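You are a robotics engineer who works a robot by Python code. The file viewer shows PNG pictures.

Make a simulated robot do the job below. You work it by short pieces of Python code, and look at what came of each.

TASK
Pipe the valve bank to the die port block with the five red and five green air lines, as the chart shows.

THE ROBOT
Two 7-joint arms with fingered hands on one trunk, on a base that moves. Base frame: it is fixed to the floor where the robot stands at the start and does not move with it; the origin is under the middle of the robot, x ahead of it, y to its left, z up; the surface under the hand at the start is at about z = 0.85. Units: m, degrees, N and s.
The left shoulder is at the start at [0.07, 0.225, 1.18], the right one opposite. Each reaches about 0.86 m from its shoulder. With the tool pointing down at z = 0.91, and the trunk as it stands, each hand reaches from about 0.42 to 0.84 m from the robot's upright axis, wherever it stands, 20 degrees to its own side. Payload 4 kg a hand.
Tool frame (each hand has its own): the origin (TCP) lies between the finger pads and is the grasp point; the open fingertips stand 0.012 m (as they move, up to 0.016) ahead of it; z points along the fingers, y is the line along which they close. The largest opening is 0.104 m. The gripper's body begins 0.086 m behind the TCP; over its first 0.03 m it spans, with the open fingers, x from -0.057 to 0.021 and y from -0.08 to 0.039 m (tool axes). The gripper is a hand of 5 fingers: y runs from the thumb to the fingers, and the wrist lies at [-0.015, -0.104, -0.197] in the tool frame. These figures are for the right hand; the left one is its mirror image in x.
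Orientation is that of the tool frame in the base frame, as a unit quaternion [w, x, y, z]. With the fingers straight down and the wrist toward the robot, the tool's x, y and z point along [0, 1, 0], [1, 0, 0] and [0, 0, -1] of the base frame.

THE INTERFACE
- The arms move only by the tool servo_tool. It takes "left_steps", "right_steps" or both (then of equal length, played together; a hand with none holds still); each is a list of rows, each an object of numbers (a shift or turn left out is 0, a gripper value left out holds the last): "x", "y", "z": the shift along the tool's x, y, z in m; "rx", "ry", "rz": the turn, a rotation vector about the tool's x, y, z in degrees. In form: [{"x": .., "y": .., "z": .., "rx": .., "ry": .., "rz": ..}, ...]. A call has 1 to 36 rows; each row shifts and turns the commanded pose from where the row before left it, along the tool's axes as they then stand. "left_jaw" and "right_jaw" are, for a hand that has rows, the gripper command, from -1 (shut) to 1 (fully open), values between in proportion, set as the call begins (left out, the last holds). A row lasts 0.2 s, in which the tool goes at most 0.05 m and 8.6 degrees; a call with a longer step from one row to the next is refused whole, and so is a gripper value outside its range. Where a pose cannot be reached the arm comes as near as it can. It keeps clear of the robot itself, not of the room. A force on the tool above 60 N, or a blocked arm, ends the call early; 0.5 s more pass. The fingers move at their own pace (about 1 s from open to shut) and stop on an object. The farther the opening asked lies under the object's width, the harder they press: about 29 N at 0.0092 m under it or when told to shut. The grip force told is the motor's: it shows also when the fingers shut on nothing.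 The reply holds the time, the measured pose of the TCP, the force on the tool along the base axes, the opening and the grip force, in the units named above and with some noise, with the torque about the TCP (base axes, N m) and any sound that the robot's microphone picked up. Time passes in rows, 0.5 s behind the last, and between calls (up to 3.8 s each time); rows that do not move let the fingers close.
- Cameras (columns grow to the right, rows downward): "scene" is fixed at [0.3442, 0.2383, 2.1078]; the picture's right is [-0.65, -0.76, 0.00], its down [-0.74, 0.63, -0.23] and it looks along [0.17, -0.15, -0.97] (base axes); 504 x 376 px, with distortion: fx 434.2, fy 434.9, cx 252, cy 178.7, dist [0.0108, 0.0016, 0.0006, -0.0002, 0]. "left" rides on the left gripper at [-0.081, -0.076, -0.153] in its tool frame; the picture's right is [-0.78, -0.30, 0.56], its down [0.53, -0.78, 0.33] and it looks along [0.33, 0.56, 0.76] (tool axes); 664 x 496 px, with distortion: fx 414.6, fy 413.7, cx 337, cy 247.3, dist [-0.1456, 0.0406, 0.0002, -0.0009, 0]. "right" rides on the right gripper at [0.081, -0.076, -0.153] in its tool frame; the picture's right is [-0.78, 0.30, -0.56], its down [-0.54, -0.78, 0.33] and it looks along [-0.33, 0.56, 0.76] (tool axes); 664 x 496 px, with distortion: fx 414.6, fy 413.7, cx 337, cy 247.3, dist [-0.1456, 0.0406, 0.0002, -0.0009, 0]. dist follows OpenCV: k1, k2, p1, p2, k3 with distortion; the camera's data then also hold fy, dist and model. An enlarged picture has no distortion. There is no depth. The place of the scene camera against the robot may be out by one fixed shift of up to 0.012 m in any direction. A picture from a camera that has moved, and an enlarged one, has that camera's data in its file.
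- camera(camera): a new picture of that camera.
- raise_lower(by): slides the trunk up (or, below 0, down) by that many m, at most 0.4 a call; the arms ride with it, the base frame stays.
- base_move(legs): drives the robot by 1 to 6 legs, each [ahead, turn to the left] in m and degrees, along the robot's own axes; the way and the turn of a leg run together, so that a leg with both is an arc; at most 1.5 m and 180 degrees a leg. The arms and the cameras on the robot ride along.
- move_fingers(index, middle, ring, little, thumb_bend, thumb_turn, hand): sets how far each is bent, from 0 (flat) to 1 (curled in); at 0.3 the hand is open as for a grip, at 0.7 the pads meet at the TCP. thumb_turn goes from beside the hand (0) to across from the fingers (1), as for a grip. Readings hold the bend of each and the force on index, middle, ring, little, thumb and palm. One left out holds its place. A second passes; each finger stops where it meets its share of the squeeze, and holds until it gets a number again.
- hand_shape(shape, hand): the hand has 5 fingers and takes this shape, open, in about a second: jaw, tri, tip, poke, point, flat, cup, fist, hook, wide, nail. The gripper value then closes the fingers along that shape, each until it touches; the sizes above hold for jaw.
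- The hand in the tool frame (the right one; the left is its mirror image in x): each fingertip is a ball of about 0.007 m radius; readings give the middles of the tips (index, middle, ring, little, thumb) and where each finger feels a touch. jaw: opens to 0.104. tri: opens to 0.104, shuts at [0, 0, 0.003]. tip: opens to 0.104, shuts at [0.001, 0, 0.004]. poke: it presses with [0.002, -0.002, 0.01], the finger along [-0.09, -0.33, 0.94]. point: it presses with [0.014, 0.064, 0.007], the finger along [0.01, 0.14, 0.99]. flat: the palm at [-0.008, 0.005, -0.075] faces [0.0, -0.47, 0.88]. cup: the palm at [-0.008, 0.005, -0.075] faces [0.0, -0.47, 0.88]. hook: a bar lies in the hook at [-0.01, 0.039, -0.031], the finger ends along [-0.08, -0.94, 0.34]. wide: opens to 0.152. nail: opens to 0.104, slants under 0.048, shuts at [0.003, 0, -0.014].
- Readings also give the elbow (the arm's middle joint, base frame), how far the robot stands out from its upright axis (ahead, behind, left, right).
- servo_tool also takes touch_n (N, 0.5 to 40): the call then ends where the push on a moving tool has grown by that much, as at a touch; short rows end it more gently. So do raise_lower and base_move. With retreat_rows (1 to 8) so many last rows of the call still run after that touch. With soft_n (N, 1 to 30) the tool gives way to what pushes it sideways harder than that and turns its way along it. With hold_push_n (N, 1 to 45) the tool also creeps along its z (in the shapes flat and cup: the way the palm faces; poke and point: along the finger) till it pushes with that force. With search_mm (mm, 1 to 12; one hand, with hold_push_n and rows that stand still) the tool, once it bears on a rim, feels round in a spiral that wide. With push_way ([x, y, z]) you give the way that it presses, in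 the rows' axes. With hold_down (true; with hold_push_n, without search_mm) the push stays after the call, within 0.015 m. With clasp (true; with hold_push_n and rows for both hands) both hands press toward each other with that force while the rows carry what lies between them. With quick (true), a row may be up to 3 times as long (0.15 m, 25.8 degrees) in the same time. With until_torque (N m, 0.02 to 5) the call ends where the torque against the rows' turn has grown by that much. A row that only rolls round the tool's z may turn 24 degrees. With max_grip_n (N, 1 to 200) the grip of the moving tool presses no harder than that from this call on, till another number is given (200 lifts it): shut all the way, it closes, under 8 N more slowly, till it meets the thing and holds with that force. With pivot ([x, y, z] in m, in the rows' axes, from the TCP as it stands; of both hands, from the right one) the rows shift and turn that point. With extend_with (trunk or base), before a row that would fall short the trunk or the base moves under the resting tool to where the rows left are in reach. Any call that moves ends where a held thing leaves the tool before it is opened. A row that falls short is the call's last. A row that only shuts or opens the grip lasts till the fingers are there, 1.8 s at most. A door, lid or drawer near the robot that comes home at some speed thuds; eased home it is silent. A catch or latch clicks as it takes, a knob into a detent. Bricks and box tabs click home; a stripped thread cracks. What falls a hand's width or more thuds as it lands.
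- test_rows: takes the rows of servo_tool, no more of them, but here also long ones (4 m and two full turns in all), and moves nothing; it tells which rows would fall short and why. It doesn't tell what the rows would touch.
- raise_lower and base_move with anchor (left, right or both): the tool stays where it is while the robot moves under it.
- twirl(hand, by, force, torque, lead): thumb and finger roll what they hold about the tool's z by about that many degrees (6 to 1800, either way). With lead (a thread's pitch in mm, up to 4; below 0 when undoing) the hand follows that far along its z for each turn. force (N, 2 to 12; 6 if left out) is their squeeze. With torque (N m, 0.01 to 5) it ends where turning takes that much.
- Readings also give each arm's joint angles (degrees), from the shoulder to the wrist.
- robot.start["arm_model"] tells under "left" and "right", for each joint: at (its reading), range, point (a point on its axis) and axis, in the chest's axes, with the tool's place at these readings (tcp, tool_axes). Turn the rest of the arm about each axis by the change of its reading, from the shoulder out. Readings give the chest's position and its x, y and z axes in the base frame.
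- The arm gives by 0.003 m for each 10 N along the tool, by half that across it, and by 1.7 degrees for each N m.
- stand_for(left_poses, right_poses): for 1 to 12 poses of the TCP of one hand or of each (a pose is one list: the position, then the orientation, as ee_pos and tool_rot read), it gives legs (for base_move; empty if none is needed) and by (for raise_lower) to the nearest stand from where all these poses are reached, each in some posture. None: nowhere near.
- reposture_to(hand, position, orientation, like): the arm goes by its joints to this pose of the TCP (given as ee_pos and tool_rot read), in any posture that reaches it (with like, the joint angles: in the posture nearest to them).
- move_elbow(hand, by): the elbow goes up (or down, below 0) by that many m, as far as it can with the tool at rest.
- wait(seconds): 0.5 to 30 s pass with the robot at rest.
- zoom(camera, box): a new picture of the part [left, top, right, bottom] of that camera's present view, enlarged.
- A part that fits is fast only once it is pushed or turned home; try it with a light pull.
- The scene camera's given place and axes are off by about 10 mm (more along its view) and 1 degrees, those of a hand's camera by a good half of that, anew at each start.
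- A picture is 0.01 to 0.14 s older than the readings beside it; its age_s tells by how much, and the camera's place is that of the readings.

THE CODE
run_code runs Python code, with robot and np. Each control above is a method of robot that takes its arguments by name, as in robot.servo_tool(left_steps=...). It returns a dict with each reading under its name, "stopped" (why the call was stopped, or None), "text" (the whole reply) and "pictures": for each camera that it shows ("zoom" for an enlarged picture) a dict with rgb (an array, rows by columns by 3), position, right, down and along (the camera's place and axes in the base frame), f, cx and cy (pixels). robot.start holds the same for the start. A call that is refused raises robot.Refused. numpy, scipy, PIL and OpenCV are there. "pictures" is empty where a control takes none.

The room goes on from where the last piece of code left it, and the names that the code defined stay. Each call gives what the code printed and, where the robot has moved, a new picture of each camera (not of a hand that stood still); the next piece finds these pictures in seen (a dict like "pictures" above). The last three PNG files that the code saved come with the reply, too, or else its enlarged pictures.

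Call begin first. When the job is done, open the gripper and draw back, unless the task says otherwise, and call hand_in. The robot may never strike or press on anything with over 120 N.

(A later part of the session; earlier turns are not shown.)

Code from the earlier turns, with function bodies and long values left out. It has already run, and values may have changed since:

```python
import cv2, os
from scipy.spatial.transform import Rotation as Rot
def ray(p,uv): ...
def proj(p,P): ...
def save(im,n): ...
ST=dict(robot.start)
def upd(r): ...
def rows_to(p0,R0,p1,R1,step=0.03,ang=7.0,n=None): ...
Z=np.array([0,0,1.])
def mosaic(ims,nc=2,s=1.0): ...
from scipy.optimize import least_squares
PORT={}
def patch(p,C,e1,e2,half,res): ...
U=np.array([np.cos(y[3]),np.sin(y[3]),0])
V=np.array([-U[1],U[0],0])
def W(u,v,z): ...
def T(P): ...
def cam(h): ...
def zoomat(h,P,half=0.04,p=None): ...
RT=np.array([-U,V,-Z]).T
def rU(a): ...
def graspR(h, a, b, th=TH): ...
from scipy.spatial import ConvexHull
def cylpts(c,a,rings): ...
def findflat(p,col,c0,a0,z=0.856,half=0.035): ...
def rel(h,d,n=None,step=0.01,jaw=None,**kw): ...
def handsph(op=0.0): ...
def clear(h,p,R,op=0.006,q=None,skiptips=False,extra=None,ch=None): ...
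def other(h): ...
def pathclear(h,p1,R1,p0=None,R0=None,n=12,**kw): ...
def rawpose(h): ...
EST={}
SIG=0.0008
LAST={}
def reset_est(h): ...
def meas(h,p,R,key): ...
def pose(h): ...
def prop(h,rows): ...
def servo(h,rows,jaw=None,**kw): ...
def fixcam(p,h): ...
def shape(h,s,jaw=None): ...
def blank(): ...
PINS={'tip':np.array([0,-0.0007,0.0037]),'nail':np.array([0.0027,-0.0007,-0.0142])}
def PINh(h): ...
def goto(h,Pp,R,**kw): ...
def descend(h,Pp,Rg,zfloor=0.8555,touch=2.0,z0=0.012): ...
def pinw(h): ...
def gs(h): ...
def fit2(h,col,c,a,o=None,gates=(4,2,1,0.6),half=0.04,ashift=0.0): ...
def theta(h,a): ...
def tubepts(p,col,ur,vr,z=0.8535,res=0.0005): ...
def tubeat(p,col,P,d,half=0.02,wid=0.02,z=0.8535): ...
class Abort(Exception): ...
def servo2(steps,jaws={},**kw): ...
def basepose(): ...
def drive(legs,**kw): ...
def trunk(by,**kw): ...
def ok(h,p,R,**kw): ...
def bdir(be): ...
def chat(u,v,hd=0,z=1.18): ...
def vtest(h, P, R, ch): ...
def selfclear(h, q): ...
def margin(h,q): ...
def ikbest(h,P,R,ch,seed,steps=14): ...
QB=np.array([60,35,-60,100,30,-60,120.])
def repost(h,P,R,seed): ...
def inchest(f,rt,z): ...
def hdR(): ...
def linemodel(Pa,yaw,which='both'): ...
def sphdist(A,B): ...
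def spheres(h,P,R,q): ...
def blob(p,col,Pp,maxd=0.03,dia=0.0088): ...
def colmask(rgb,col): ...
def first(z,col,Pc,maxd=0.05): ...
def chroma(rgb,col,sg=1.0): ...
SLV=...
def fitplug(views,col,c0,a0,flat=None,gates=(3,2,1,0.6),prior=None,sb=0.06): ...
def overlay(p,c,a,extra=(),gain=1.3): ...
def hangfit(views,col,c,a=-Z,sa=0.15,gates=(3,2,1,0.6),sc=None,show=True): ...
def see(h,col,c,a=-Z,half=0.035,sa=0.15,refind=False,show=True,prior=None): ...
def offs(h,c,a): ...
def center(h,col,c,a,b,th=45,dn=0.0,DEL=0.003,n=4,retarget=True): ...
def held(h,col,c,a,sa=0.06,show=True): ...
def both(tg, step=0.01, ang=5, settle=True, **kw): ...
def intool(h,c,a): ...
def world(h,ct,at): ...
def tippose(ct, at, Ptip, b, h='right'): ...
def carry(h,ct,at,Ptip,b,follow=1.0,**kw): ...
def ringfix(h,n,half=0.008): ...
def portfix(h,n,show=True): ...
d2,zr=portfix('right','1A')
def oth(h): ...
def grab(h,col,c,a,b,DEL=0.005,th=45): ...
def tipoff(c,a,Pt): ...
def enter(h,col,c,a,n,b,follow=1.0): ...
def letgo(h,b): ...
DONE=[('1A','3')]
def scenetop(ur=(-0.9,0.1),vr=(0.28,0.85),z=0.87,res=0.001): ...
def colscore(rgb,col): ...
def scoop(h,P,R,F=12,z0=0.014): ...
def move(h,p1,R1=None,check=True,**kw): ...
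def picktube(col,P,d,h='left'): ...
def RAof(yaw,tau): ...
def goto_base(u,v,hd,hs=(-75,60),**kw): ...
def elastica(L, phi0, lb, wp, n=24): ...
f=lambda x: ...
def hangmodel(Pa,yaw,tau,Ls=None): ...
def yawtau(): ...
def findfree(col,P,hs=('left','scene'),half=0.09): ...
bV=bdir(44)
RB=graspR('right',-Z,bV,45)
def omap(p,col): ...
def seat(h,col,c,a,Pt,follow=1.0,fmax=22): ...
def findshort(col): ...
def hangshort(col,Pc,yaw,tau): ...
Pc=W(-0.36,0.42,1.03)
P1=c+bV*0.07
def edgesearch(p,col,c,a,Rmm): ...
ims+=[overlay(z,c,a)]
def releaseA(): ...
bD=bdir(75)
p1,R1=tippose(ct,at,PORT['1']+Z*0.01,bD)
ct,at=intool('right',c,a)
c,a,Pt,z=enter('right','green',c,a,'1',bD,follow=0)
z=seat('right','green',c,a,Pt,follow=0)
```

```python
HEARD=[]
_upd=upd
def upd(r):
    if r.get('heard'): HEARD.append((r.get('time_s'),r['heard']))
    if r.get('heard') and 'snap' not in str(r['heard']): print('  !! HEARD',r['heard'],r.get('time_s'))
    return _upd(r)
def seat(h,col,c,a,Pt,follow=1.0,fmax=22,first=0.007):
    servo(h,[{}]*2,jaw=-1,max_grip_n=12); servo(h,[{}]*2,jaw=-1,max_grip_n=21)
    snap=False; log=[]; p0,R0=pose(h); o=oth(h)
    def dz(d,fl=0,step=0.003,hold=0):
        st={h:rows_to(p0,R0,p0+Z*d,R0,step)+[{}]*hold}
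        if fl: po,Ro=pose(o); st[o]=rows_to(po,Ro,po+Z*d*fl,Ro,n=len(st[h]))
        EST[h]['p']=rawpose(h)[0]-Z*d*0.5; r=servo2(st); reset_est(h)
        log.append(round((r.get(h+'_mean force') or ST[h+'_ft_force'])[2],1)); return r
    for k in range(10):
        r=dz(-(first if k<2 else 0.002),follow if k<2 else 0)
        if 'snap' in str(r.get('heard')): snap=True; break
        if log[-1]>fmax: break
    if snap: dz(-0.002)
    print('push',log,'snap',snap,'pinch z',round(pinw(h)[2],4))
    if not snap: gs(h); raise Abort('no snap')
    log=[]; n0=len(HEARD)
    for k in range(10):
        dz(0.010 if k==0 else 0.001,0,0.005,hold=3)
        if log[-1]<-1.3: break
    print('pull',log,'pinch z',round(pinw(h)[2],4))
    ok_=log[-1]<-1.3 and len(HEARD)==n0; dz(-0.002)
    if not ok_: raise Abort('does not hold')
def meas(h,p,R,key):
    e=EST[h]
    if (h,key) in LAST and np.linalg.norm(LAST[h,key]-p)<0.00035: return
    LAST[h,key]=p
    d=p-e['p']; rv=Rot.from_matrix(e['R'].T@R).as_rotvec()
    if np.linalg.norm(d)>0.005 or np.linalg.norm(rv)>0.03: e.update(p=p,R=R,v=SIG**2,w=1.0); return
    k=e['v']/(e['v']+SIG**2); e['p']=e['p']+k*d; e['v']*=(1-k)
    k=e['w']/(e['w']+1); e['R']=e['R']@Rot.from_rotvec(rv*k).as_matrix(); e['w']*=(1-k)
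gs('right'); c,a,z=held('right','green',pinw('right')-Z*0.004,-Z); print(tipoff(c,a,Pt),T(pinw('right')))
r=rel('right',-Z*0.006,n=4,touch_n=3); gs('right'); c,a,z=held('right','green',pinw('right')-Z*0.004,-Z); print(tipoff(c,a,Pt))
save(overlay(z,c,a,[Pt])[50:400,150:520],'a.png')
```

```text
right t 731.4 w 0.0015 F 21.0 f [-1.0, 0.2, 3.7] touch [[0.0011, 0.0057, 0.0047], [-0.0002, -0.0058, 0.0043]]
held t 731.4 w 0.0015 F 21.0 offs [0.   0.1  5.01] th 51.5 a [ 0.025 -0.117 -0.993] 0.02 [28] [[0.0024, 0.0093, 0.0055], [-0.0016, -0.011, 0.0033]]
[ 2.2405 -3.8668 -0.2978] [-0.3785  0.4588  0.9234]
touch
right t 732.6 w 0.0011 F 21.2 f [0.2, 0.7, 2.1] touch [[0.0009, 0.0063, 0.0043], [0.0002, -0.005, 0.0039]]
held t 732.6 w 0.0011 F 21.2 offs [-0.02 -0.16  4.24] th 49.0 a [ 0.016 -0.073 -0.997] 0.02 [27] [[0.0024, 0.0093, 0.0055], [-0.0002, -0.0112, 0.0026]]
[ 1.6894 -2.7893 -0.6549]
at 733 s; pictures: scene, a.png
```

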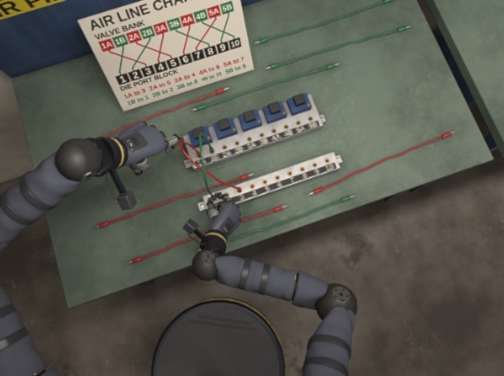

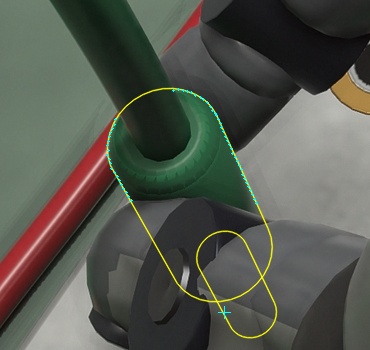

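```python
RO,RI=0.0080,0.0047
def ringedge(p,C,free=False):
    res=0.0001; im,s=patch(p,C,U,-V,0.014,res); f=cv2.GaussianBlur(im.astype(np.float32),(0,0),1.5); R,G,B=f[...,0],f[...,1],f[...,2]; S=f.sum(2)+10
    br=np.where((R<1.6*G)&(R>G),(R+G)/2-B,0).astype(np.float32); sat=((f.max(2)-f.min(2))/S).astype(np.float32)
    c=np.zeros(2); an=np.linspace(0,2*np.pi,90,endpoint=False); N=np.c_[np.cos(an),np.sin(an)]
    for g in (0.003,0.0015,0.0007):
        pts=[];rad=[];ang=[]
        for r0,sg in ((RO,1),(RI,-1)):
            if sg<0 and g>0.002: continue
            d=np.arange(-g-0.0005,g+0.0005,res); Q=c+(r0+sg*d)[None,:,None]*N[:,None]; Gd=((Q-s[0])/res).astype(np.float32)
            rm=lambda A: cv2.remap(A,Gd[...,0],Gd[...,1],cv2.INTER_LINEAR)
            b=rm(br); ss=rm(S); st=rm(sat)
            good=(b[:,:-10]/(ss[:,:-10]+1)>0.07)&(st[:,10:]<0.045)&(ss[:,10:]>0.95*ss[:,:-10])
            gr=np.where(good,b[:,3:-7]-b[:,7:-3],0); i=gr.argmax(1); k=np.where(gr.max(1)>6)[0]
            for j in k:
                w=np.clip(gr[j]-0.6*gr[j,i[j]],0,None); pts.append(c+(r0+sg*(w*d[5:-5]).sum()/w.sum())*N[j]); rad.append(r0); ang.append(j)
        if len(pts)<15: return None
        pts=np.array(pts); rad=np.array(rad)
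        sol=least_squares(lambda x:(np.linalg.norm(pts-x*1e-3,axis=1)-rad)*1e3,c*1e3,loss='cauchy',f_scale=g*1e3/6); c=sol.x*1e-3
    inl=abs(sol.fun)<0.2; cov=len(set(np.array(ang)[inl]))*4
    if free: print([ (np.median(np.linalg.norm(pts-c,axis=1)[rad==r]).round(5),(rad==r).sum()) for r in (RO,RI) if (rad==r).any()])
    return C+U*c[0]-V*c[1],cov,float(inl.mean())
def portfix(h,n,show=True,half=0.06):
    z=zoomat(h,PORT[n]+U*0.012,half); ds=[];ws=[];nm=[]; H,Wd=z['rgb'].shape[:2]
    for k in PORT:
        dist=np.linalg.norm(PORT[k]-PORT[n]); uv=proj(z,PORT[k])[0]
        if dist>0.085 or not(10<uv[0]<Wd-10 and 10<uv[1]<H-10): continue
        o=ringedge(z,PORT[k])
        if o and o[1]>=110 and o[2]>0.6: ds.append(o[0]-PORT[k]); ws.append(o[1]/(0.03+dist)); nm.append((k,o[1],(T(ds[-1])[:2]*1e3).round(1).tolist()))
    if show: print('rings',nm)
    return (np.average(ds,0,ws) if ds else None),z
print(ringedge(zr,PORT['1B'],True))
servo('right',[{}]*1,jaw=-1,max_grip_n=9); rel('right',Z*0.006,step=0.003)
c,a,z=held('right','green',pinw('right')-Z*0.004,a)
dP,zr=portfix('right','1'); print(ringedge(zr,PORT['2'],True)); blank()
```

```text
[(np.float64(0.008), np.int64(24)), (np.float64(0.0047), np.int64(7))]
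(array([0.6776, 0.0964, 0.89  ]), 96, 1.0)
held t 734.3 w 0.0022 F 9.3 offs [1.14 0.03 3.52] th 41.3 a [-0.03   0.055 -0.998] 0.03 [29] [[0.0001, 0.0098, 0.0049], [0.0019, -0.0122, 0.0043]]
rings []
[(np.float64(0.00762), np.int64(64)), (np.float64(0.00447), np.int64(87))]
(array([0.5523, 0.1453, 0.89  ]), 168, 0.36423841059602646)
at 734 s; pictures: scene, right
```

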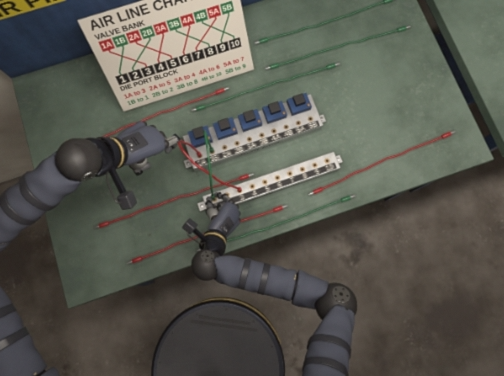

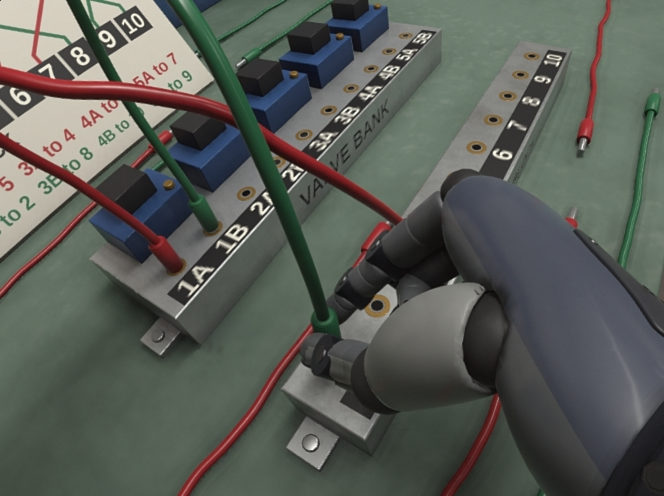

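```python
RO,RI=0.00762,0.00447
def enter(h,col,c,a,n,b,follow=1.0,skip=False):
    ct,at=intool(h,c,a); dP=None
    if not skip:
        carry(h,ct,at,PORT[n]+b*0.02+Z*0.010,b,follow=follow)
        c,a,z=held(h,col,*world(h,ct,at)); ct,at=intool(h,c,a)
    dP,zr=portfix(h,n)
    if dP is None:
        carry(h,ct,at,PORT[n]+b*0.032+Z*0.010,b,follow=0); dP,zr=portfix(h,n)
        if dP is None: print('no ring seen; using the map'); dP=np.zeros(3)
    Pt=PORT[n]+dP
    carry(h,ct,at,Pt+Z*0.004,b,step=0.008,follow=follow)
    for tr in range(4):
        c,a,z=held(h,col,*world(h,ct,at)); ct,at=intool(h,c,a)
        d2,zr=portfix(h,n)
        if d2 is not None: Pt=PORT[n]+d2
        c,a=world(h,ct,at); print('tip-port',tipoff(c,a,Pt).round(1))
        carry(h,ct,at,Pt+Z*0.003,b,step=0.008,follow=0,settle=False)
        p0=pose(h)[0]
        r=both({k:(pose(k)[0]-Z*0.011*(1 if k==h else follow),pose(k)[1]) for k in (('left','right') if follow else (h,))},step=0.002,settle=False,touch_n=2.5)
        c,a,z=held(h,col,*world(h,ct,at)); t=tipoff(c,a,Pt); print('tip-port',t.round(1),ST[h+'_ft_force'])
        if t[2]<-3.3 and abs(a[2])>0.985: return c,a,Pt,z
        ct,at=intool(h,c,a)
        both({k:(pose(k)[0]+Z*(0.004-t[2]*1e-3)*(1 if k==h else follow),pose(k)[1]) for k in (('left','right') if follow else (h,))},step=0.004,settle=False)
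    save(overlay(z,c,a,[Pt]),'a.png'); raise Abort('did not enter')
blank()
c,a,Pt,z=enter('right','green',c,a,'1',bD,follow=0,skip=True)
seat('right','green',c,a,Pt,follow=0)
letgo('right',bD)
z=zoomat('right',PORT['1']+Z*0.012,0.035); save(overlay(z,None,None)[100:400,150:520],'a.png')
rel('right',bD*0.06+Z*0.06,step=0.02); DONE.append(('1B','1'))
```

```text
rings [('2', 332, [2.0, -0.7])]
held t 735.0 w 0.0026 F 8.6 offs [1.02 0.06 3.18] th 41.1 a [ 0.005  0.006 -1.   ] 0.02 [29] [[0.0006, 0.0106, 0.0041], [0.0019, -0.0122, 0.0043]]
rings [('2', 236, [1.7, -0.3])]
tip-port [ 0.1 -0.2  4.5]
touch
held t 737.0 w 0.0024 F 8.5 offs [-0.47 -0.46  4.  ] th 46.5 a [ 0.03  -0.093 -0.995] 0.02 [28] [[0.0003, 0.0101, 0.0043], [-0.0008, -0.0123, 0.0043]]
tip-port [ 0.3 -4.1 -0.3] [-0.6, 0.1, 0.6]
held t 737.8 w 0.0023 F 8.6 offs [-0.25 -0.48  4.07] th 45.8 a [ 0.023 -0.083 -0.996] 0.02 [29] [[0.0003, 0.0101, 0.0043], [0.0001, -0.0128, 0.0038]]
rings [('2', 244, [0.7, -0.3])]
tip-port [ 1.4 -3.8  4.1]
touch
held t 740.4 w 0.0028 F 9.6 offs [-0.06 -0.57  3.5 ] th 45.9 a [ 0.003  0.    -1.   ] 0.02 [29] [[0.0001, 0.0091, 0.0038], [0.0007, -0.0121, 0.0041]]
tip-port [-0.5 -0.1 -4.2] [0.0, 0.6, 0.9]
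  >> heard: snap
push [4.2, 9.7, 13.0, 9.3, 11.5] snap True pinch z 0.9053
pull [0.2, -0.1, -1.6] pinch z 0.9073
at 754 s; pictures: scene, right, a.png
```

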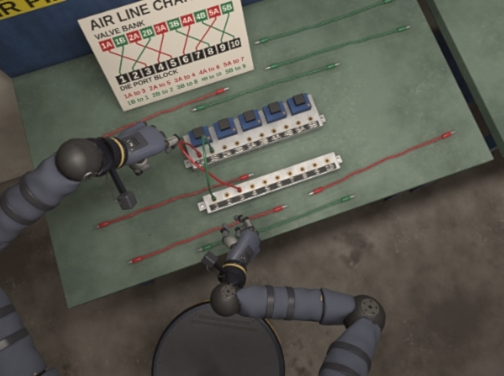

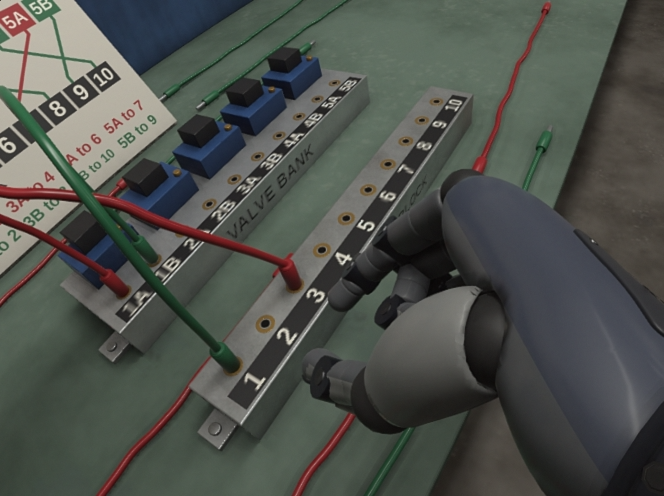

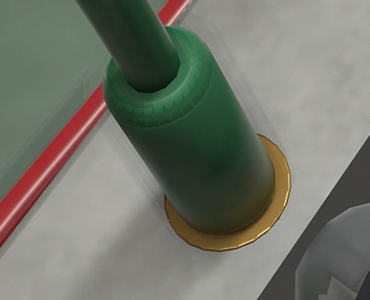

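```python
def dragplug(col,P,a,P2,h='left',roll=0):
    Rg=rU(roll)@graspR(h,a,Z,90); goto(h,P+Z*0.08+np.array(a)*0.02,Rg,jaw=-0.6)
    zz=zoomat(h,P,0.05); c0,a0,sc=findflat(zz,col,P,a); c0,a0,info=fitplug([zz],col,c0,a0,flat=0.856,gates=(2,1,0.6)); print('plug',T(c0),T(a0),round(sc,2),info)
    if info[2][0]<40: save(overlay(zz,c0,a0),'a.png'); raise Abort('plug fit')
    Rg=rU(roll)@graspR(h,a0,Z,90)
    if not ok(h,P2+Z*0.02-Rg@PINh(h),Rg): raise Abort('target far')
    scoop(h,c0,Rg,F=15); rel(h,Z*0.015,step=0.007)
    goto(h,P2+Z*0.018,Rg,step=0.02); goto(h,P2+Z*0.004,Rg,step=0.007)
    servo(h,[{}]*3,jaw=-0.6); rel(h,Z*0.07,step=0.025)
blank()
goto('right',W(-0.22,0.33,1.08),graspR('right',-Z,bdir(44),45))
goto('left',W(-0.62,0.50,1.18),RT); trunk(-0.10); print(T(pinw('right')),T(pinw('left')))
dragplug('red',W(-0.701,0.502,0.856),-U,W(-0.815,0.52,0.856))
dragplug('red',W(-0.641,0.375,0.856),-U,W(-0.79,0.385,0.856))
save(scenetop((-0.88,-0.1),(0.3,0.82),z=0.856),'a.png')
```

```text
[-0.2212  0.3298  0.984 ] [-0.6221  0.5004  1.0816]
plug [-0.7022  0.5021  0.856 ] [-1.      0.0043  0.    ] 0.83 (0.03917629447348141, [-0.08], [73])
touch
down [[-0.7005, 0.5219, 0.8574], [-0.7011, 0.486, 0.8583]] [-0.2, 0.4, 1.1] [[-0.0063, 0.0134, -0.0073], None, None, None, None]
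left t 769.1 w 0.0066 F 14.6 f [0.7, 0.1, 0.7] touch [[-0.0024, 0.0047, -0.0123], [-0.0026, -0.0069, -0.0152]]
left hand would fall short: row 4, 5 (row 4: joint 4 at its end (1 is at the shoulder); short by 0.038 m and 0.0 degrees; the last pose is in reach with the trunk moved by 0.1 m; with extend_with the robot looks for a place from which the rows are in reach)
Traceback (most recent call last):
  File "code90", line 15, in <module>
    dragplug('red',W(-0.641,0.375,0.856),-U,W(-0.79,0.385,0.856))
    ~~~~~~~~^^^^^^^^^^^^^^^^^^^^^^^^^^^^^^^^^^^^^^^^^^^^^^^^^^^^^
  File "code90", line 3, in dragplug
    Rg=rU(roll)@graspR(h,a,Z,90); goto(h,P+Z*0.08+np.array(a)*0.02,Rg,jaw=-0.6)
                                  ~~~~^^^^^^^^^^^^^^^^^^^^^^^^^^^^^^^^^^^^^^^^^
  File "code30", line 7, in goto
    def goto(h,Pp,R,**kw): return move(h,np.array(Pp)-R@PINh(h),R,**kw)
                                  ~~~~^^^^^^^^^^^^^^^^^^^^^^^^^^^^^^^^^
  File "code73", line 6, in move
    if not ok(h,P,R): raise Abort('unreachable')
                      ^^^^^^^^^^^^^^^^^^^^^^^^^^
Abort: unreachable
at 775 s; pictures: scene, right, left
```

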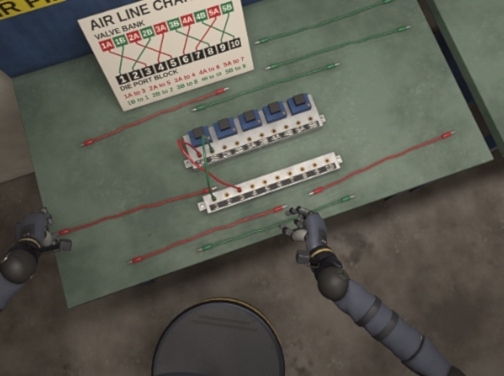

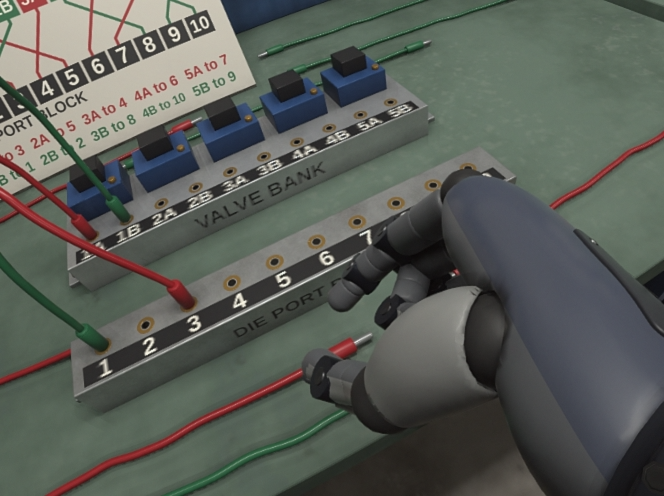

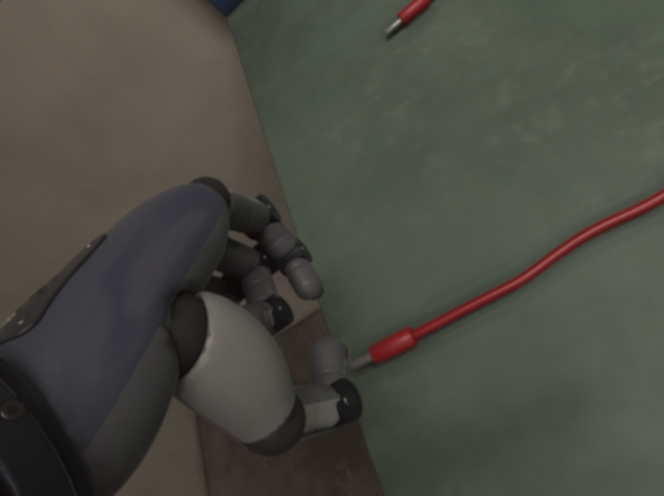

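```python
blank()
dragplug('red',W(-0.681,0.754,0.856),W(-0.997,-0.07,0),W(-0.815,0.715,0.856))
goto('left',W(-0.75,0.52,0.96),RT); trunk(0.13); print(ST['chest position'])
dragplug('red',W(-0.641,0.375,0.856),-U,W(-0.79,0.39,0.856))
save(scenetop((-0.88,-0.1),(0.3,0.82),z=0.856),'a.png')
```

```text
plug [-0.6841  0.7559  0.856 ] [-0.998  -0.0629  0.    ] 0.87 (0.036413728086419704, [-0.1], [73])
touch
down [[-0.6849, 0.7715, 0.8577], [-0.6832, 0.7357, 0.8582]] [0.2, 0.1, 0.4] [[-0.0069, 0.013, -0.0064], None, None, None, None]
left t 785.4 w 0.0064 F 15.3 f [0.2, 1.1, 1.9] touch [[-0.0056, 0.0045, -0.0131], [-0.0031, -0.0067, -0.0151]]
[0.1565, 0.5802, 1.2856]
plug [-0.6399  0.3748  0.856 ] [-1.     -0.0065  0.    ] 0.84 (0.031797029706290385, [-0.09], [73])
touch
down [[-0.6411, 0.3945, 0.8577], [-0.642, 0.3578, 0.8583]] [-0.1, 0.2, 1.7] [[-0.0068, 0.013, -0.0066], None, None, None, None]
left t 806.0 w 0.0062 F 14.9 f [0.3, 1.4, 2.3] touch [[-0.0051, 0.0045, -0.013], [-0.0023, -0.0064, -0.0142]]
at 813 s; pictures: scene, right, left, a.png
```

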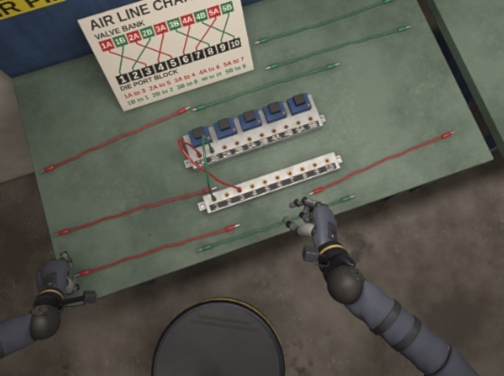

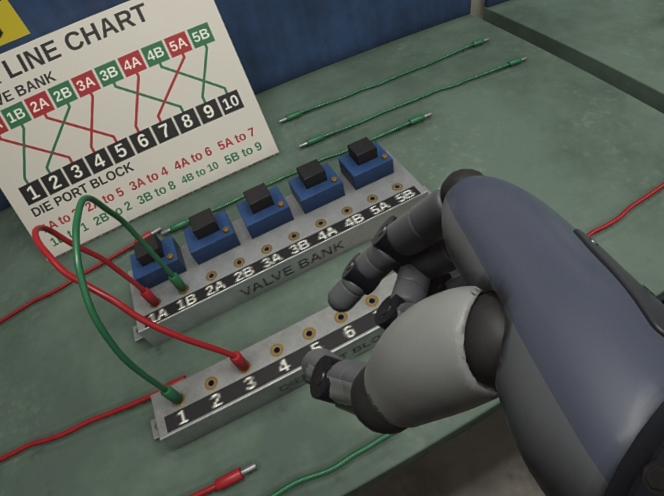

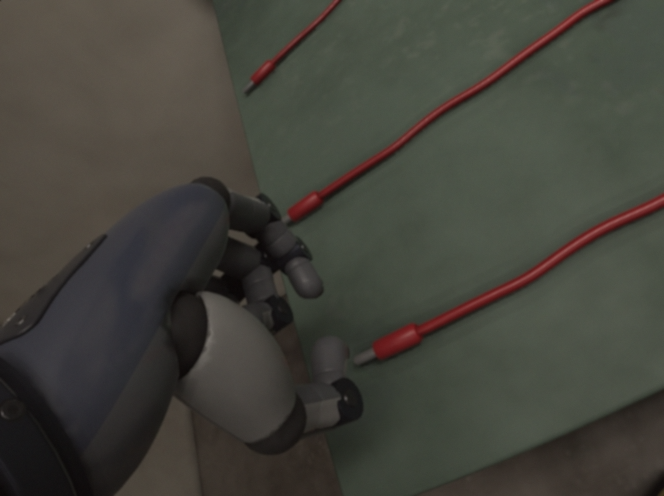

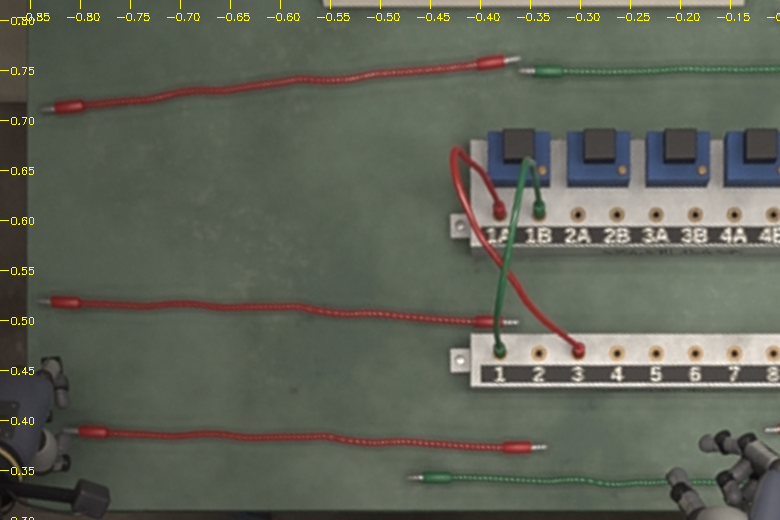

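```python
QL=np.array([70,45,-45,100,70,-80,30.])
def margins(ch,vn,dn,bv,bd,Pcv,Pcd,yaws=(-28,-70)):
    out=[]
    for P,be in ((PORT[vn]+Z*0.016,bv),(Pcv,bv),(Pcd,44),(PORT[dn]+Z*0.016,bd),(PORT[dn]+Z*0.07+bdir(bd)*0.07,bd)):
        R=graspR('right',-Z,bdir(be),45); out.append(ikbest('right',P-R@PINS['tip'],R,ch,QB,steps=8)[1])
    for P,yw,ta,i in ((Pcv,yaws[0],45,0),(Pcv+Z*0.16,yaws[0],45,0),(Pcd,yaws[1],0,1)):
        off=hangmodel(np.zeros(3),yw,ta)[i]; R=RAof(yw,ta); out.append(ikbest('left',P-off-R@PINS['nail'],R,ch,QL,steps=8)[1])
    return np.round(out).astype(int)
def liftline(Pto,yaw=0):
    # from the table grip to the carry pose
    p=pinw('left'); R=pose('left')[1]
    goto('left',p+Z*0.10+(Pto-p)*[0.3,0.3,0],R,step=0.015)
    dz=1.27-ST['chest position'][2]
    if abs(dz)>0.04: trunk(dz,anchor='both')
    goto('left',Pto-Z*0.12,RAof(yaw,10),step=0.02); goto('left',Pto,RAof(yaw,45),step=0.015,ang=4); gs('left')
def enter(h,col,c,a,n,b,follow=1.0,skip=False):
    ct,at=intool(h,c,a); dP=None; hs=('left','right') if follow else (h,)
    if not skip:
        carry(h,ct,at,PORT[n]+b*0.02+Z*0.010,b,follow=follow)
        c,a,z=held(h,col,*world(h,ct,at)); ct,at=intool(h,c,a)
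    dP,zr=portfix(h,n)
    if dP is None:
        carry(h,ct,at,PORT[n]+b*0.032+Z*0.010,b,follow=0); dP,zr=portfix(h,n)
        if dP is None: print('no ring seen; using the map'); dP=np.zeros(3)
    Pt=PORT[n]+dP; y=np.cross(-Z,-b)
    carry(h,ct,at,Pt+Z*0.004,b,step=0.008,follow=follow)
    for tr,ex in enumerate((0*b,0*b,-b*0.001,b*0.001,y*0.001,-y*0.001)):
        for it in range(3):
            c,a,z=held(h,col,*world(h,ct,at),show=False); ct,at=intool(h,c,a)
            if z['info'][0]>0.1 or z['info'][2][0]<12: save(overlay(z,c,a),'a.png'); raise Abort('plug not seen well')
            d2,zr=portfix(h,n,show=False)
            if d2 is not None: Pt=PORT[n]+d2
            c,a=world(h,ct,at); t=tipoff(c,a,Pt+ex); print(' aim',t.round(1),'ring',d2 is not None,'th',round(theta(h,a),1),offs(h,c,a).round(1))
            if np.hypot(t[0],t[1])<0.45 and abs(a[2])>0.999: break
            carry(h,ct,at,Pt+ex+Z*0.003,b,step=0.008,follow=0,settle=False)
            if d2 is None and it>0: break
        r=both({k:(pose(k)[0]-Z*0.011*(1 if k==h else follow),pose(k)[1]) for k in hs},step=0.002,settle=False,touch_n=2.5)
        c,a,z=held(h,col,*world(h,ct,at),show=False); t=tipoff(c,a,Pt); print('tip-port',t.round(1),T(a).round(2),ST[h+'_ft_force'])
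        if t[2]<-3.3 and abs(a[2])>0.985: return c,a,Pt,z
        ct,at=intool(h,c,a)
        both({k:(pose(k)[0]+Z*(0.004-t[2]*1e-3)*(1 if k==h else follow),pose(k)[1]) for k in hs},step=0.004,settle=False)
    save(overlay(z,c,a,[Pt]),'a.png'); raise Abort('did not enter')
blank()
Pcv=PORT['2A']+Z*0.075+U*0.025-V*0.005; Pcd=PORT['5']+Z*0.13+U*0.01-V*0.04
for bs in (basepose(),(-0.53,-0.07,-27),(-0.48,-0.08,-25)): print(np.round(bs,2),margins(chat(*bs,1.27),'2A','5',44,44,Pcv,Pcd,(-28,-50)))
goto('left',W(-0.60,0.49,0.95),RT)
Pt_,d,Rg=picktube('red',W(-0.523,0.507,0.8535),W(0.997,-0.07,0))
liftline(W(-0.55,0.50,1.40),-28)
```

```text
[ -0.6   -0.07 -26.71] [36 42 37 55 45 33 21 38]
[ -0.53  -0.07 -27.  ] [31 37 31 50 38 47 39 51]
[ -0.48  -0.08 -25.  ] [27 33 29 48 34 52 44 49]
tube [-0.5229  0.5084] [1.    0.018] width 0.007
clear (-0.0022, 'index', 'table')
touch
down [[-0.5217, 0.5274, 0.8573], [-0.5215, 0.4909, 0.8581]] [0.4, -0.1, 1.5] [[-0.0068, 0.0125, -0.0069], None, None, None, None]
left t 822.7 w 0.0 F 12.7 f [-0.8, -0.5, 3.1] touch [[-0.0066, 0.0085, -0.0061]]
left t 824.6 w 0.0 F 20.2 f [0.5, 0.4, 0.2] touch []
left t 832.1 w 0.0 F 19.7 f [-0.1, -0.2, 0.7] touch []
at 832 s; pictures: scene, left
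```

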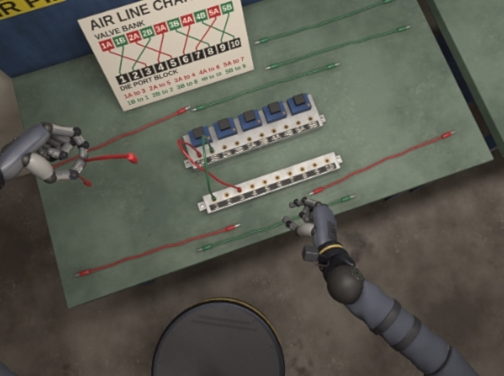

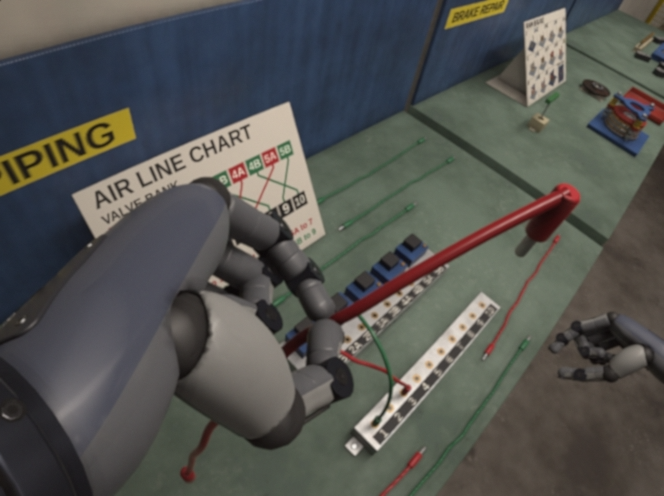

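```python
def hanglong(col,Pc):
    upd(robot.wait(seconds=2)); yaw,tau=yawtau(); cl,cs,_=hangmodel(pinw('left'),yaw,tau)
    c,e=findfree(col,cl)
    if c is None or max(e)>0.006 or np.linalg.norm(c-cl)>0.07: print('long plug from the model only',e); c=cl
    print('long off',T(c-pinw('left')).round(3))
    d=Pc-c; up=max(0,1.145-c[2])
    if up>0.003: rel('left',Z*up,step=0.012)
    p,R=pose('left'); move('left',p+d*[1,1,0],R,step=0.012); upd(robot.wait(seconds=0.5))
    p,R=pose('left'); move('left',p+Z*(d[2]-up),R,step=0.012)
def approach(col,Pc,b,via=None):
    RB=graspR('right',-Z,b,45); P1=Pc+b*0.07
    if via is not None: goto('right',P1+via,RB,jaw=-0.55)
    goto('right',P1,RB,step=0.02,jaw=-0.55); upd(robot.wait(seconds=1))
    z=zoomat('right',Pc,0.07); c=first(z,col,Pc,0.06)
    c,a,z=see('right',col,c,-Z,sa=0.5,half=0.05)
    if z['info'][0]>0.07: c,a,z=see('right',col,c,a,sa=0.5,half=0.05)
    save(overlay(z,c,a),'a.png')
    if z['info'][0]>0.09 or z['info'][2][0]<35: raise Abort('bad first fit')
    return c,a,z
def crop(z,P,c=None,a=None,w=190):
    im=overlay(z,c,a); u,v=proj(z,P)[0].astype(int); H,Wd=im.shape[:2]; u=int(np.clip(u,w,Wd-w)); v=int(np.clip(v,w,H-w)); return im[v-w:v+w,u-w:u+w]
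def finish(col,c,a,n,b,follow):
    c,a,Pt,z=enter('right',col,c,a,n,b,follow=follow)
    seat('right',col,c,a,Pt,follow=follow); letgo('right',b)
    z=zoomat('right',PORT[n]+Z*0.012,0.05); save(crop(z,PORT[n]+Z*0.01),'a.png')
bV=bdir(44)
hanglong('red',Pcv)
c,a,z=approach('red',Pcv,bV,via=Z*0.06+bV*0.05+U*0.03)
c,a,z=grab('right','red',c,a,bV,DEL=0.006); save(crop(z,c,c,a),'a.png')
finish('red',c,a,'2A',bV,1.0)
rel('right',bV*0.05+Z*0.06+U*0.04,step=0.02)
```

```text
long off [-0.078  0.043 -0.275]
see [-0.2752  0.5917  0.958 ] [-0.009  0.02  -1.   ] med 0.04 [-0.0] [61]
see [-0.2742  0.5915  0.9586] [ 0.     0.015 -1.   ] med 0.03 [0.0] [56]
offs [ 0.51 -1.56  5.67] (0.03939757303550599, [0.0], [46])
offs [ 0.11 -1.8   5.35] (0.031153465147443028, [-0.0], [47])
offs [0.87 0.63 5.96] (0.020115433700041645, [0.0], [46])
offs [0.41 1.53 5.65] (0.024596841450921857, [0.0], [47])
held t 857.4 w 0.0048 F 5.5 offs [0.72 0.9  4.91] th 44.6 a [-0.014  0.012 -1.   ] 0.02 [30] [[0.0011, 0.0108, 0.004], [-0.0006, -0.0114, 0.0021]]
held t 858.9 w 0.0049 F 5.8 offs [0.49 0.78 4.25] th 42.6 a [-0.027  0.027 -0.999] 0.03 [30] [[0.0011, 0.0108, 0.004], [-0.0006, -0.0114, 0.0021]]
rings [('1B', 204, [0.7, -0.2]), ('2A', 176, [0.9, -0.3]), ('2B', 360, [0.8, -0.2])]
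 aim [-0.  -0.1  4.5] ring True th 41.2 [0.8 0.9 3.8]
touch
tip-port [ 0.5  0.2 -4.5] [ 0.02 -0.01 -1.  ] [-0.1, 0.0, 1.0]
push [3.9, 9.9, 12.9, 12.9, 14.2, 17.0, 18.8, 20.1, 20.9, 21.4] snap False pinch z 0.9072
right t 871.8 w 0.0043 F 20.8 f [-7.1, 0.2, 21.4] touch [[0.0014, 0.0066, 0.003], [0.0066, -0.0048, 0.0035]]
Traceback (most recent call last):
  File "code93", line 31, in <module>
    finish('red',c,a,'2A',bV,1.0)
    ~~~~~~^^^^^^^^^^^^^^^^^^^^^^^
  File "code93", line 25, in finish
    seat('right',col,c,a,Pt,follow=follow); letgo('right',b)
    ~~~~^^^^^^^^^^^^^^^^^^^^^^^^^^^^^^^^^^
  File "code87", line 22, in seat
    if not snap: gs(h); raise Abort('no snap')
                        ^^^^^^^^^^^^^^^^^^^^^^
Abort: no snap
at 872 s; pictures: scene, right, left, a.png
```

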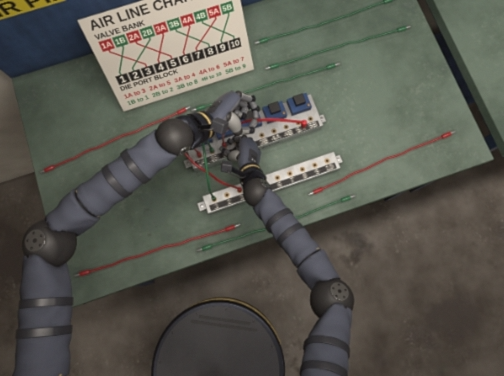

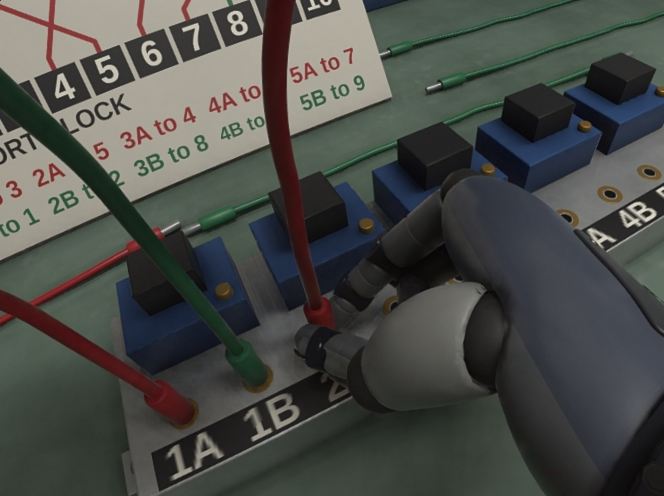

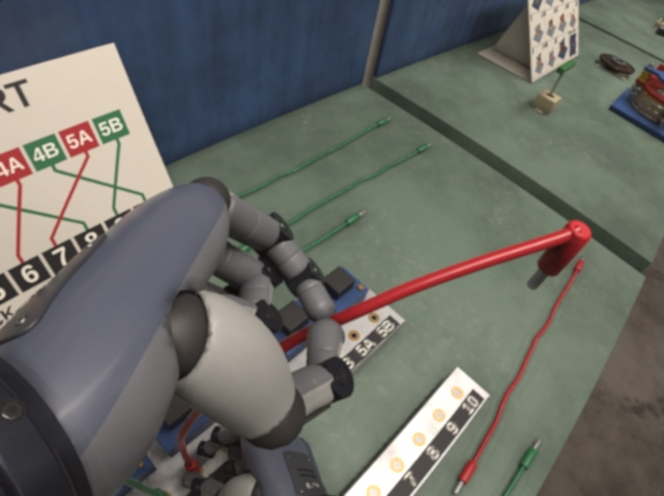

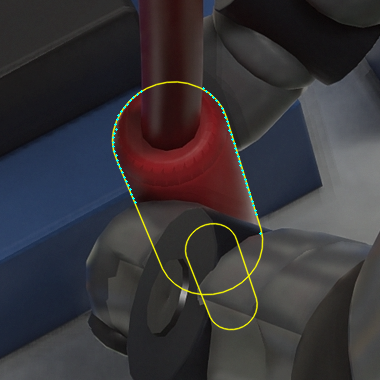

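```python
print(ST['right_torque'],ST['right_finger forces'],ST['right_fingertips'])
for k in range(6):
    p0,R0=pose('right'); r=servo('right',rows_to(p0,R0,p0+Z*0.004,R0,0.004)); reset_est('right'); print(ST['right_ft_force'],T(pinw('right')))
    if ST['right_ft_force'][2]<3: break
servo('right',[{}]*3,jaw=-0.58); gs('right')
rel('right',bV*0.022,step=0.008)
c,a,z=see('right','red',PORT['2A']+Z*0.017); dP,zr=portfix('right','2A'); print(tipoff(c,a,PORT['2A']+dP))
save(crop(z,c,c,a),'a.png')
```

```text
[-0.06, -0.12, 0.06] [22.3, 0.1, 0.0, 0.1, 25.1, 0.1] [[0.0013, 0.0058, 0.0034], [-0.0082, -0.003, -0.059], [-0.0259, -0.0054, -0.0649], [-0.0371, -0.0059, -0.0709], [0.0076, -0.0095, 0.0028]]
[-6.1, -1.5, 17.7] [-0.3037  0.5938  0.9075]
[-6.2, -0.7, 13.2] [-0.3033  0.593   0.9073]
[-4.7, 0.0, 8.0] [-0.303   0.593   0.9087]
[-4.1, -0.8, 3.3] [-0.3034  0.5931  0.9089]
[-4.7, 1.0, 0.0] [-0.3041  0.5925  0.9093]
right t 878.0 w 0.0235 F 0.0 f [0.0, 0.4, 0.0] touch []
see [-0.3013  0.5941  0.9053] [-0.009 -0.015 -1.   ] med 0.02 [0.0] [57]
rings [('1B', 176, [2.2, -2.3]), ('2A', 168, [2.1, -2.2]), ('2B', 220, [1.7, -2.2])]
[ -0.1135   1.3514 -14.7109]
at 879 s; pictures: scene, right, left, a.png
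```

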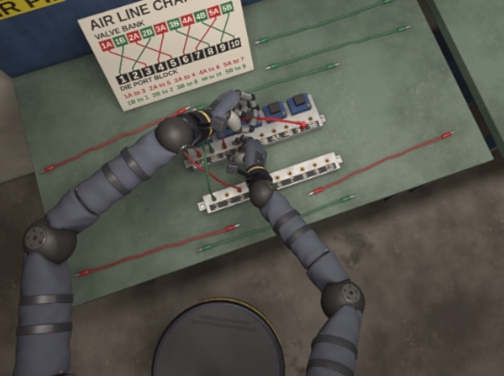

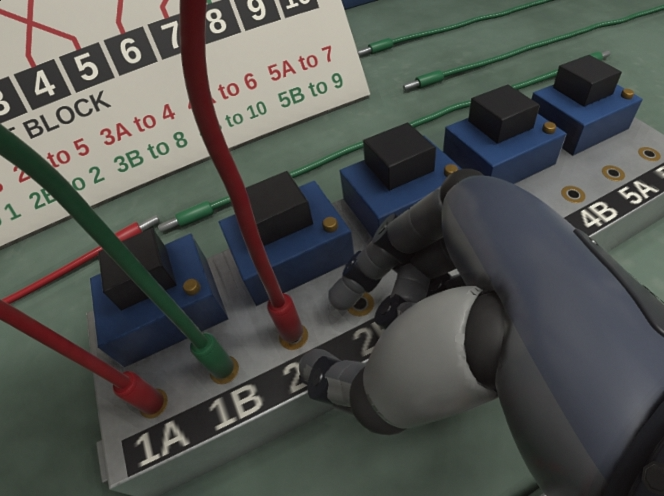

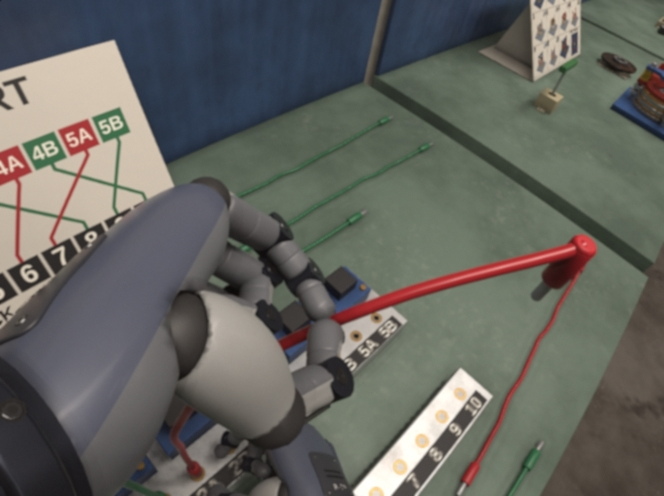

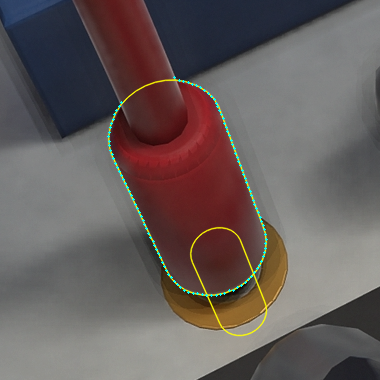

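```python
def seat(h,col,c,a,Pt,follow=1.0,fmax=21,steps=(0.005,0.005,0.004)):
    servo(h,[{}]*2,jaw=-1,max_grip_n=12); servo(h,[{}]*2,jaw=-1,max_grip_n=20)
    snap=False; log=[]; p0,R0=pose(h); o=oth(h); F=[np.array(ST.get(h+'_mean force') or ST[h+'_ft_force'])]
    def dz(d,fl=0,step=0.003,hold=2,k=0.00035):
        f=F[0]*[1,1,0]; n=np.linalg.norm(f); lat=f*k if n>0.7 else 0*f
        if np.linalg.norm(lat)>0.0015: lat*=0.0015/np.linalg.norm(lat)
        st={h:rows_to(p0,R0,p0+Z*d+lat,R0,step)+[{}]*hold}
        if fl: po,Ro=pose(o); st[o]=rows_to(po,Ro,po+Z*d*fl,Ro,n=len(st[h]))
        r=servo2(st); reset_est(h); F[0]=np.array(r.get(h+'_mean force') or ST[h+'_ft_force'])
        log.append((round(float(F[0][2]),1),round(float(np.hypot(*F[0][:2])),1))); return r
    for k in range(12):
        r=dz(-(steps[k] if k<len(steps) else 0.002),follow if k<len(steps) else 0)
        if 'snap' in str(r.get('heard')): snap=True; break
        if log[-1][0]>fmax: break
    if snap: dz(-0.002)
    print('push',log,'snap',snap,'pinch z',round(pinw(h)[2],4))
    if not snap: gs(h); raise Abort('no snap')
    log=[]; n0=len(HEARD)
    for k in range(14):
        fz=F[0][2]; dz(max(0.001,min(0.008,fz*0.0007)),0,0.004,hold=3)
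        if log[-1][0]<-1.2: break
    print('pull',log,'pinch z',round(pinw(h)[2],4))
    ok_=log[-1][0]<-1.2 and len(HEARD)==n0; dz(-0.002)
    if not ok_: raise Abort('does not hold')
def reseat(col,n,b,c=None):
    c,a,z=see('right',col,PORT[n]+Z*0.016 if c is None else c)
    c,a,z=center('right',col,c,-Z,b,45,dn=0.0,DEL=0.006,n=3)
    servo('right',[{}]*5,jaw=-1,max_grip_n=3); servo('right',[{}]*3,jaw=-1,max_grip_n=6); gs('right')
    seat('right',col,c,a,PORT[n],follow=0,steps=(0.005,0.004)); letgo('right',b)
    z=zoomat('right',PORT[n]+Z*0.012,0.05); save(crop(z,PORT[n]+Z*0.01),'a.png')
blank(); reseat('red','2A',bV,c)
rel('right',bV*0.05+Z*0.06+U*0.04,step=0.02)
```

```text
see [-0.3013  0.5942  0.9052] [-0.009 -0.015 -1.   ] med 0.02 [0.0] [57]
offs [ 1.05 -0.19  6.38] (0.017204302359148823, [-0.0], [52])
offs [-0.02 -0.21  6.1 ] (0.014219612858400123, [-0.0], [51])
right t 883.8 w 0.0088 F 5.4 f [0.6, 0.7, 0.2] touch [[0.0011, 0.004, 0.0042], [0.0, -0.0077, 0.0035]]
  >> heard: snap
push [(4.6, 0.3), (8.7, 1.9), (11.2, 0.8), (13.2, 0.6), (11.0, 0.7), (13.8, 0.9)] snap True pinch z 0.9052
pull [(5.6, 0.5), (1.2, 2.2), (1.2, 1.4), (-0.0, 2.5), (0.1, 1.1), (-2.9, 0.3)] pinch z 0.9073
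at 903 s; pictures: scene, right, a.png
```

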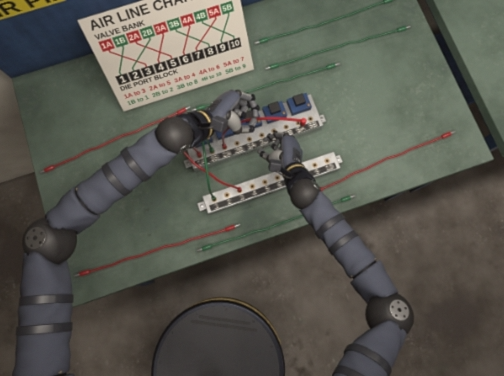

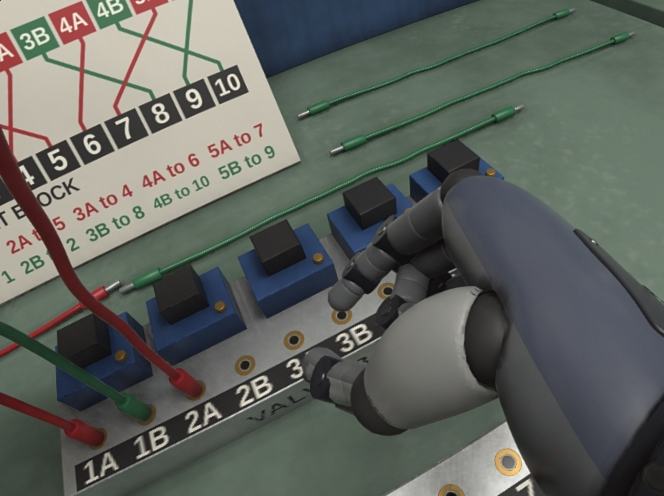

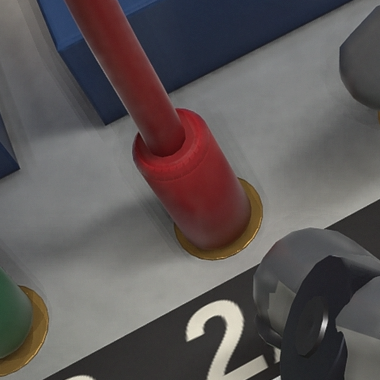

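```python
import inspect
_seat=seat
def seat(h,col,c,a,Pt,**kw):
    _seat(h,col,c,a,Pt,**kw)
    p0,R0=pose(h); servo(h,rows_to(p0,R0,p0-Z*0.0035,R0,0.004)+[{}]); f=ST[h+'_ft_force'][2]
    servo(h,rows_to(p0,R0,p0+Z*0.001,R0,0.004)); reset_est(h); print('last push',f)
def dieend(col,n,Pcd,yaw,be,tau=0):
    b44=bdir(44); RB=graspR('right',-Z,b44,45)
    goto('right',Pcd+b44*0.16+Z*0.01,RB,jaw=-0.55)
    c=hangshort(col,Pcd,yaw,tau)
    c,a,z=approach(col,c,b44)
    c,a,z=grab('right',col,c,a,b44,DEL=0.0065); save(crop(z,c,c,a),'a.png')
    bD=bdir(be); ct,at=intool('right',c,a); p1,R1=tippose(ct,at,PORT[n]+Z*0.01,bD)
    if not ok('right',p1,R1): raise Abort('die pose')
    releaseA()
    c,a,z=held('right',col,c,a); ct,at=intool('right',c,a)
    carry('right',ct,at,PORT[n]+bD*0.03+Z*0.04,bD,follow=0,step=0.02,ang=6)
    c,a,z=held('right',col,*world('right',ct,at))
    finish(col,c,a,n,bD,0)
    rel('right',bD*0.06+Z*0.05,step=0.02)
blank(); dieend('red','5',Pcd,-55,55); DONE.append(('2A','5'))
```

```text
A [-0.279  0.508  1.065] (0.1649, 'itip', 'coil1', 1.0)
short at [-0.227  0.413  1.02 ] model [-0.218  0.418  1.02 ]
see [-0.2231  0.4169  0.9996] [-0.002 -0.012 -1.   ] med 0.04 [-0.02] [62]
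see [-0.2222  0.4138  1.002 ] [-0.005  0.008 -1.   ] med 0.03 [0.0] [51]
offs [2.   0.69 7.2 ] (0.03166789622633357, [-0.0], [44])
offs [-0.63  0.07  7.03] (0.030296992119150743, [-0.0], [42])
offs [-1.06 -0.28  6.22] (0.027481800373689268, [-0.0], [43])
offs [0.73 0.08 6.14] (0.025111063221989235, [-0.0], [43])
held t 920.2 w 0.0064 F 5.9 offs [ 0.59 -0.19  3.71] th 43.0 a [-0.038  0.022 -0.999] 0.03 [32] [[0.0011, 0.0095, 0.0045], [0.0001, -0.0134, 0.0018]]
held t 924.4 w 0.0052 F 6.0 offs [ 0.47 -0.7   3.3 ] th 43.0 a [-0.034  0.029 -0.999] 0.04 [32] [[0.0011, 0.0095, 0.0045], [0.0001, -0.0134, 0.0018]]
held t 925.6 w 0.0052 F 5.7 offs [ 0.57 -0.5   2.69] th 41.9 a [-0.014  0.018 -1.   ] 0.04 [34] [[0.0011, 0.0095, 0.0045], [0.0001, -0.0134, 0.0018]]
held t 926.8 w 0.0052 F 6.2 offs [ 0.45 -0.71  2.31] th 42.1 a [ 0.002 -0.005 -1.   ] 0.03 [34] [[0.0011, 0.0095, 0.0045], [0.0001, -0.0134, 0.0018]]
rings [('4', 360, [-0.2, 0.4]), ('5', 212, [-0.0, 0.3]), ('6', 204, [-0.2, 0.6])]
 aim [-0.4  1.3  3.6] ring True th 42.1 [ 0.4 -0.7  2.3]
 aim [ 1.3 -0.5  2.4] ring True th 42.8 [-0.  -0.8  2.6]
 aim [-0.  -0.2  3. ] ring True th 42.8 [ 0.1 -0.7  2.8]
tip-port [ 0.5  0.7 -7.2] [ 0.   -0.01 -1.  ] [0.2, -1.2, 2.8]
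  >> heard: snap
push [(3.5, 1.0), (7.4, 1.2), (11.5, 1.4), (12.3, 0.9), (10.6, 1.1), (12.8, 0.5)] snap True pinch z 0.9042
pull [(3.9, 1.3), (0.8, 1.0), (-0.1, 0.9), (-1.7, 0.9)] pinch z 0.9064
last push 1.8
at 948 s; pictures: scene, right, left, a.png
```

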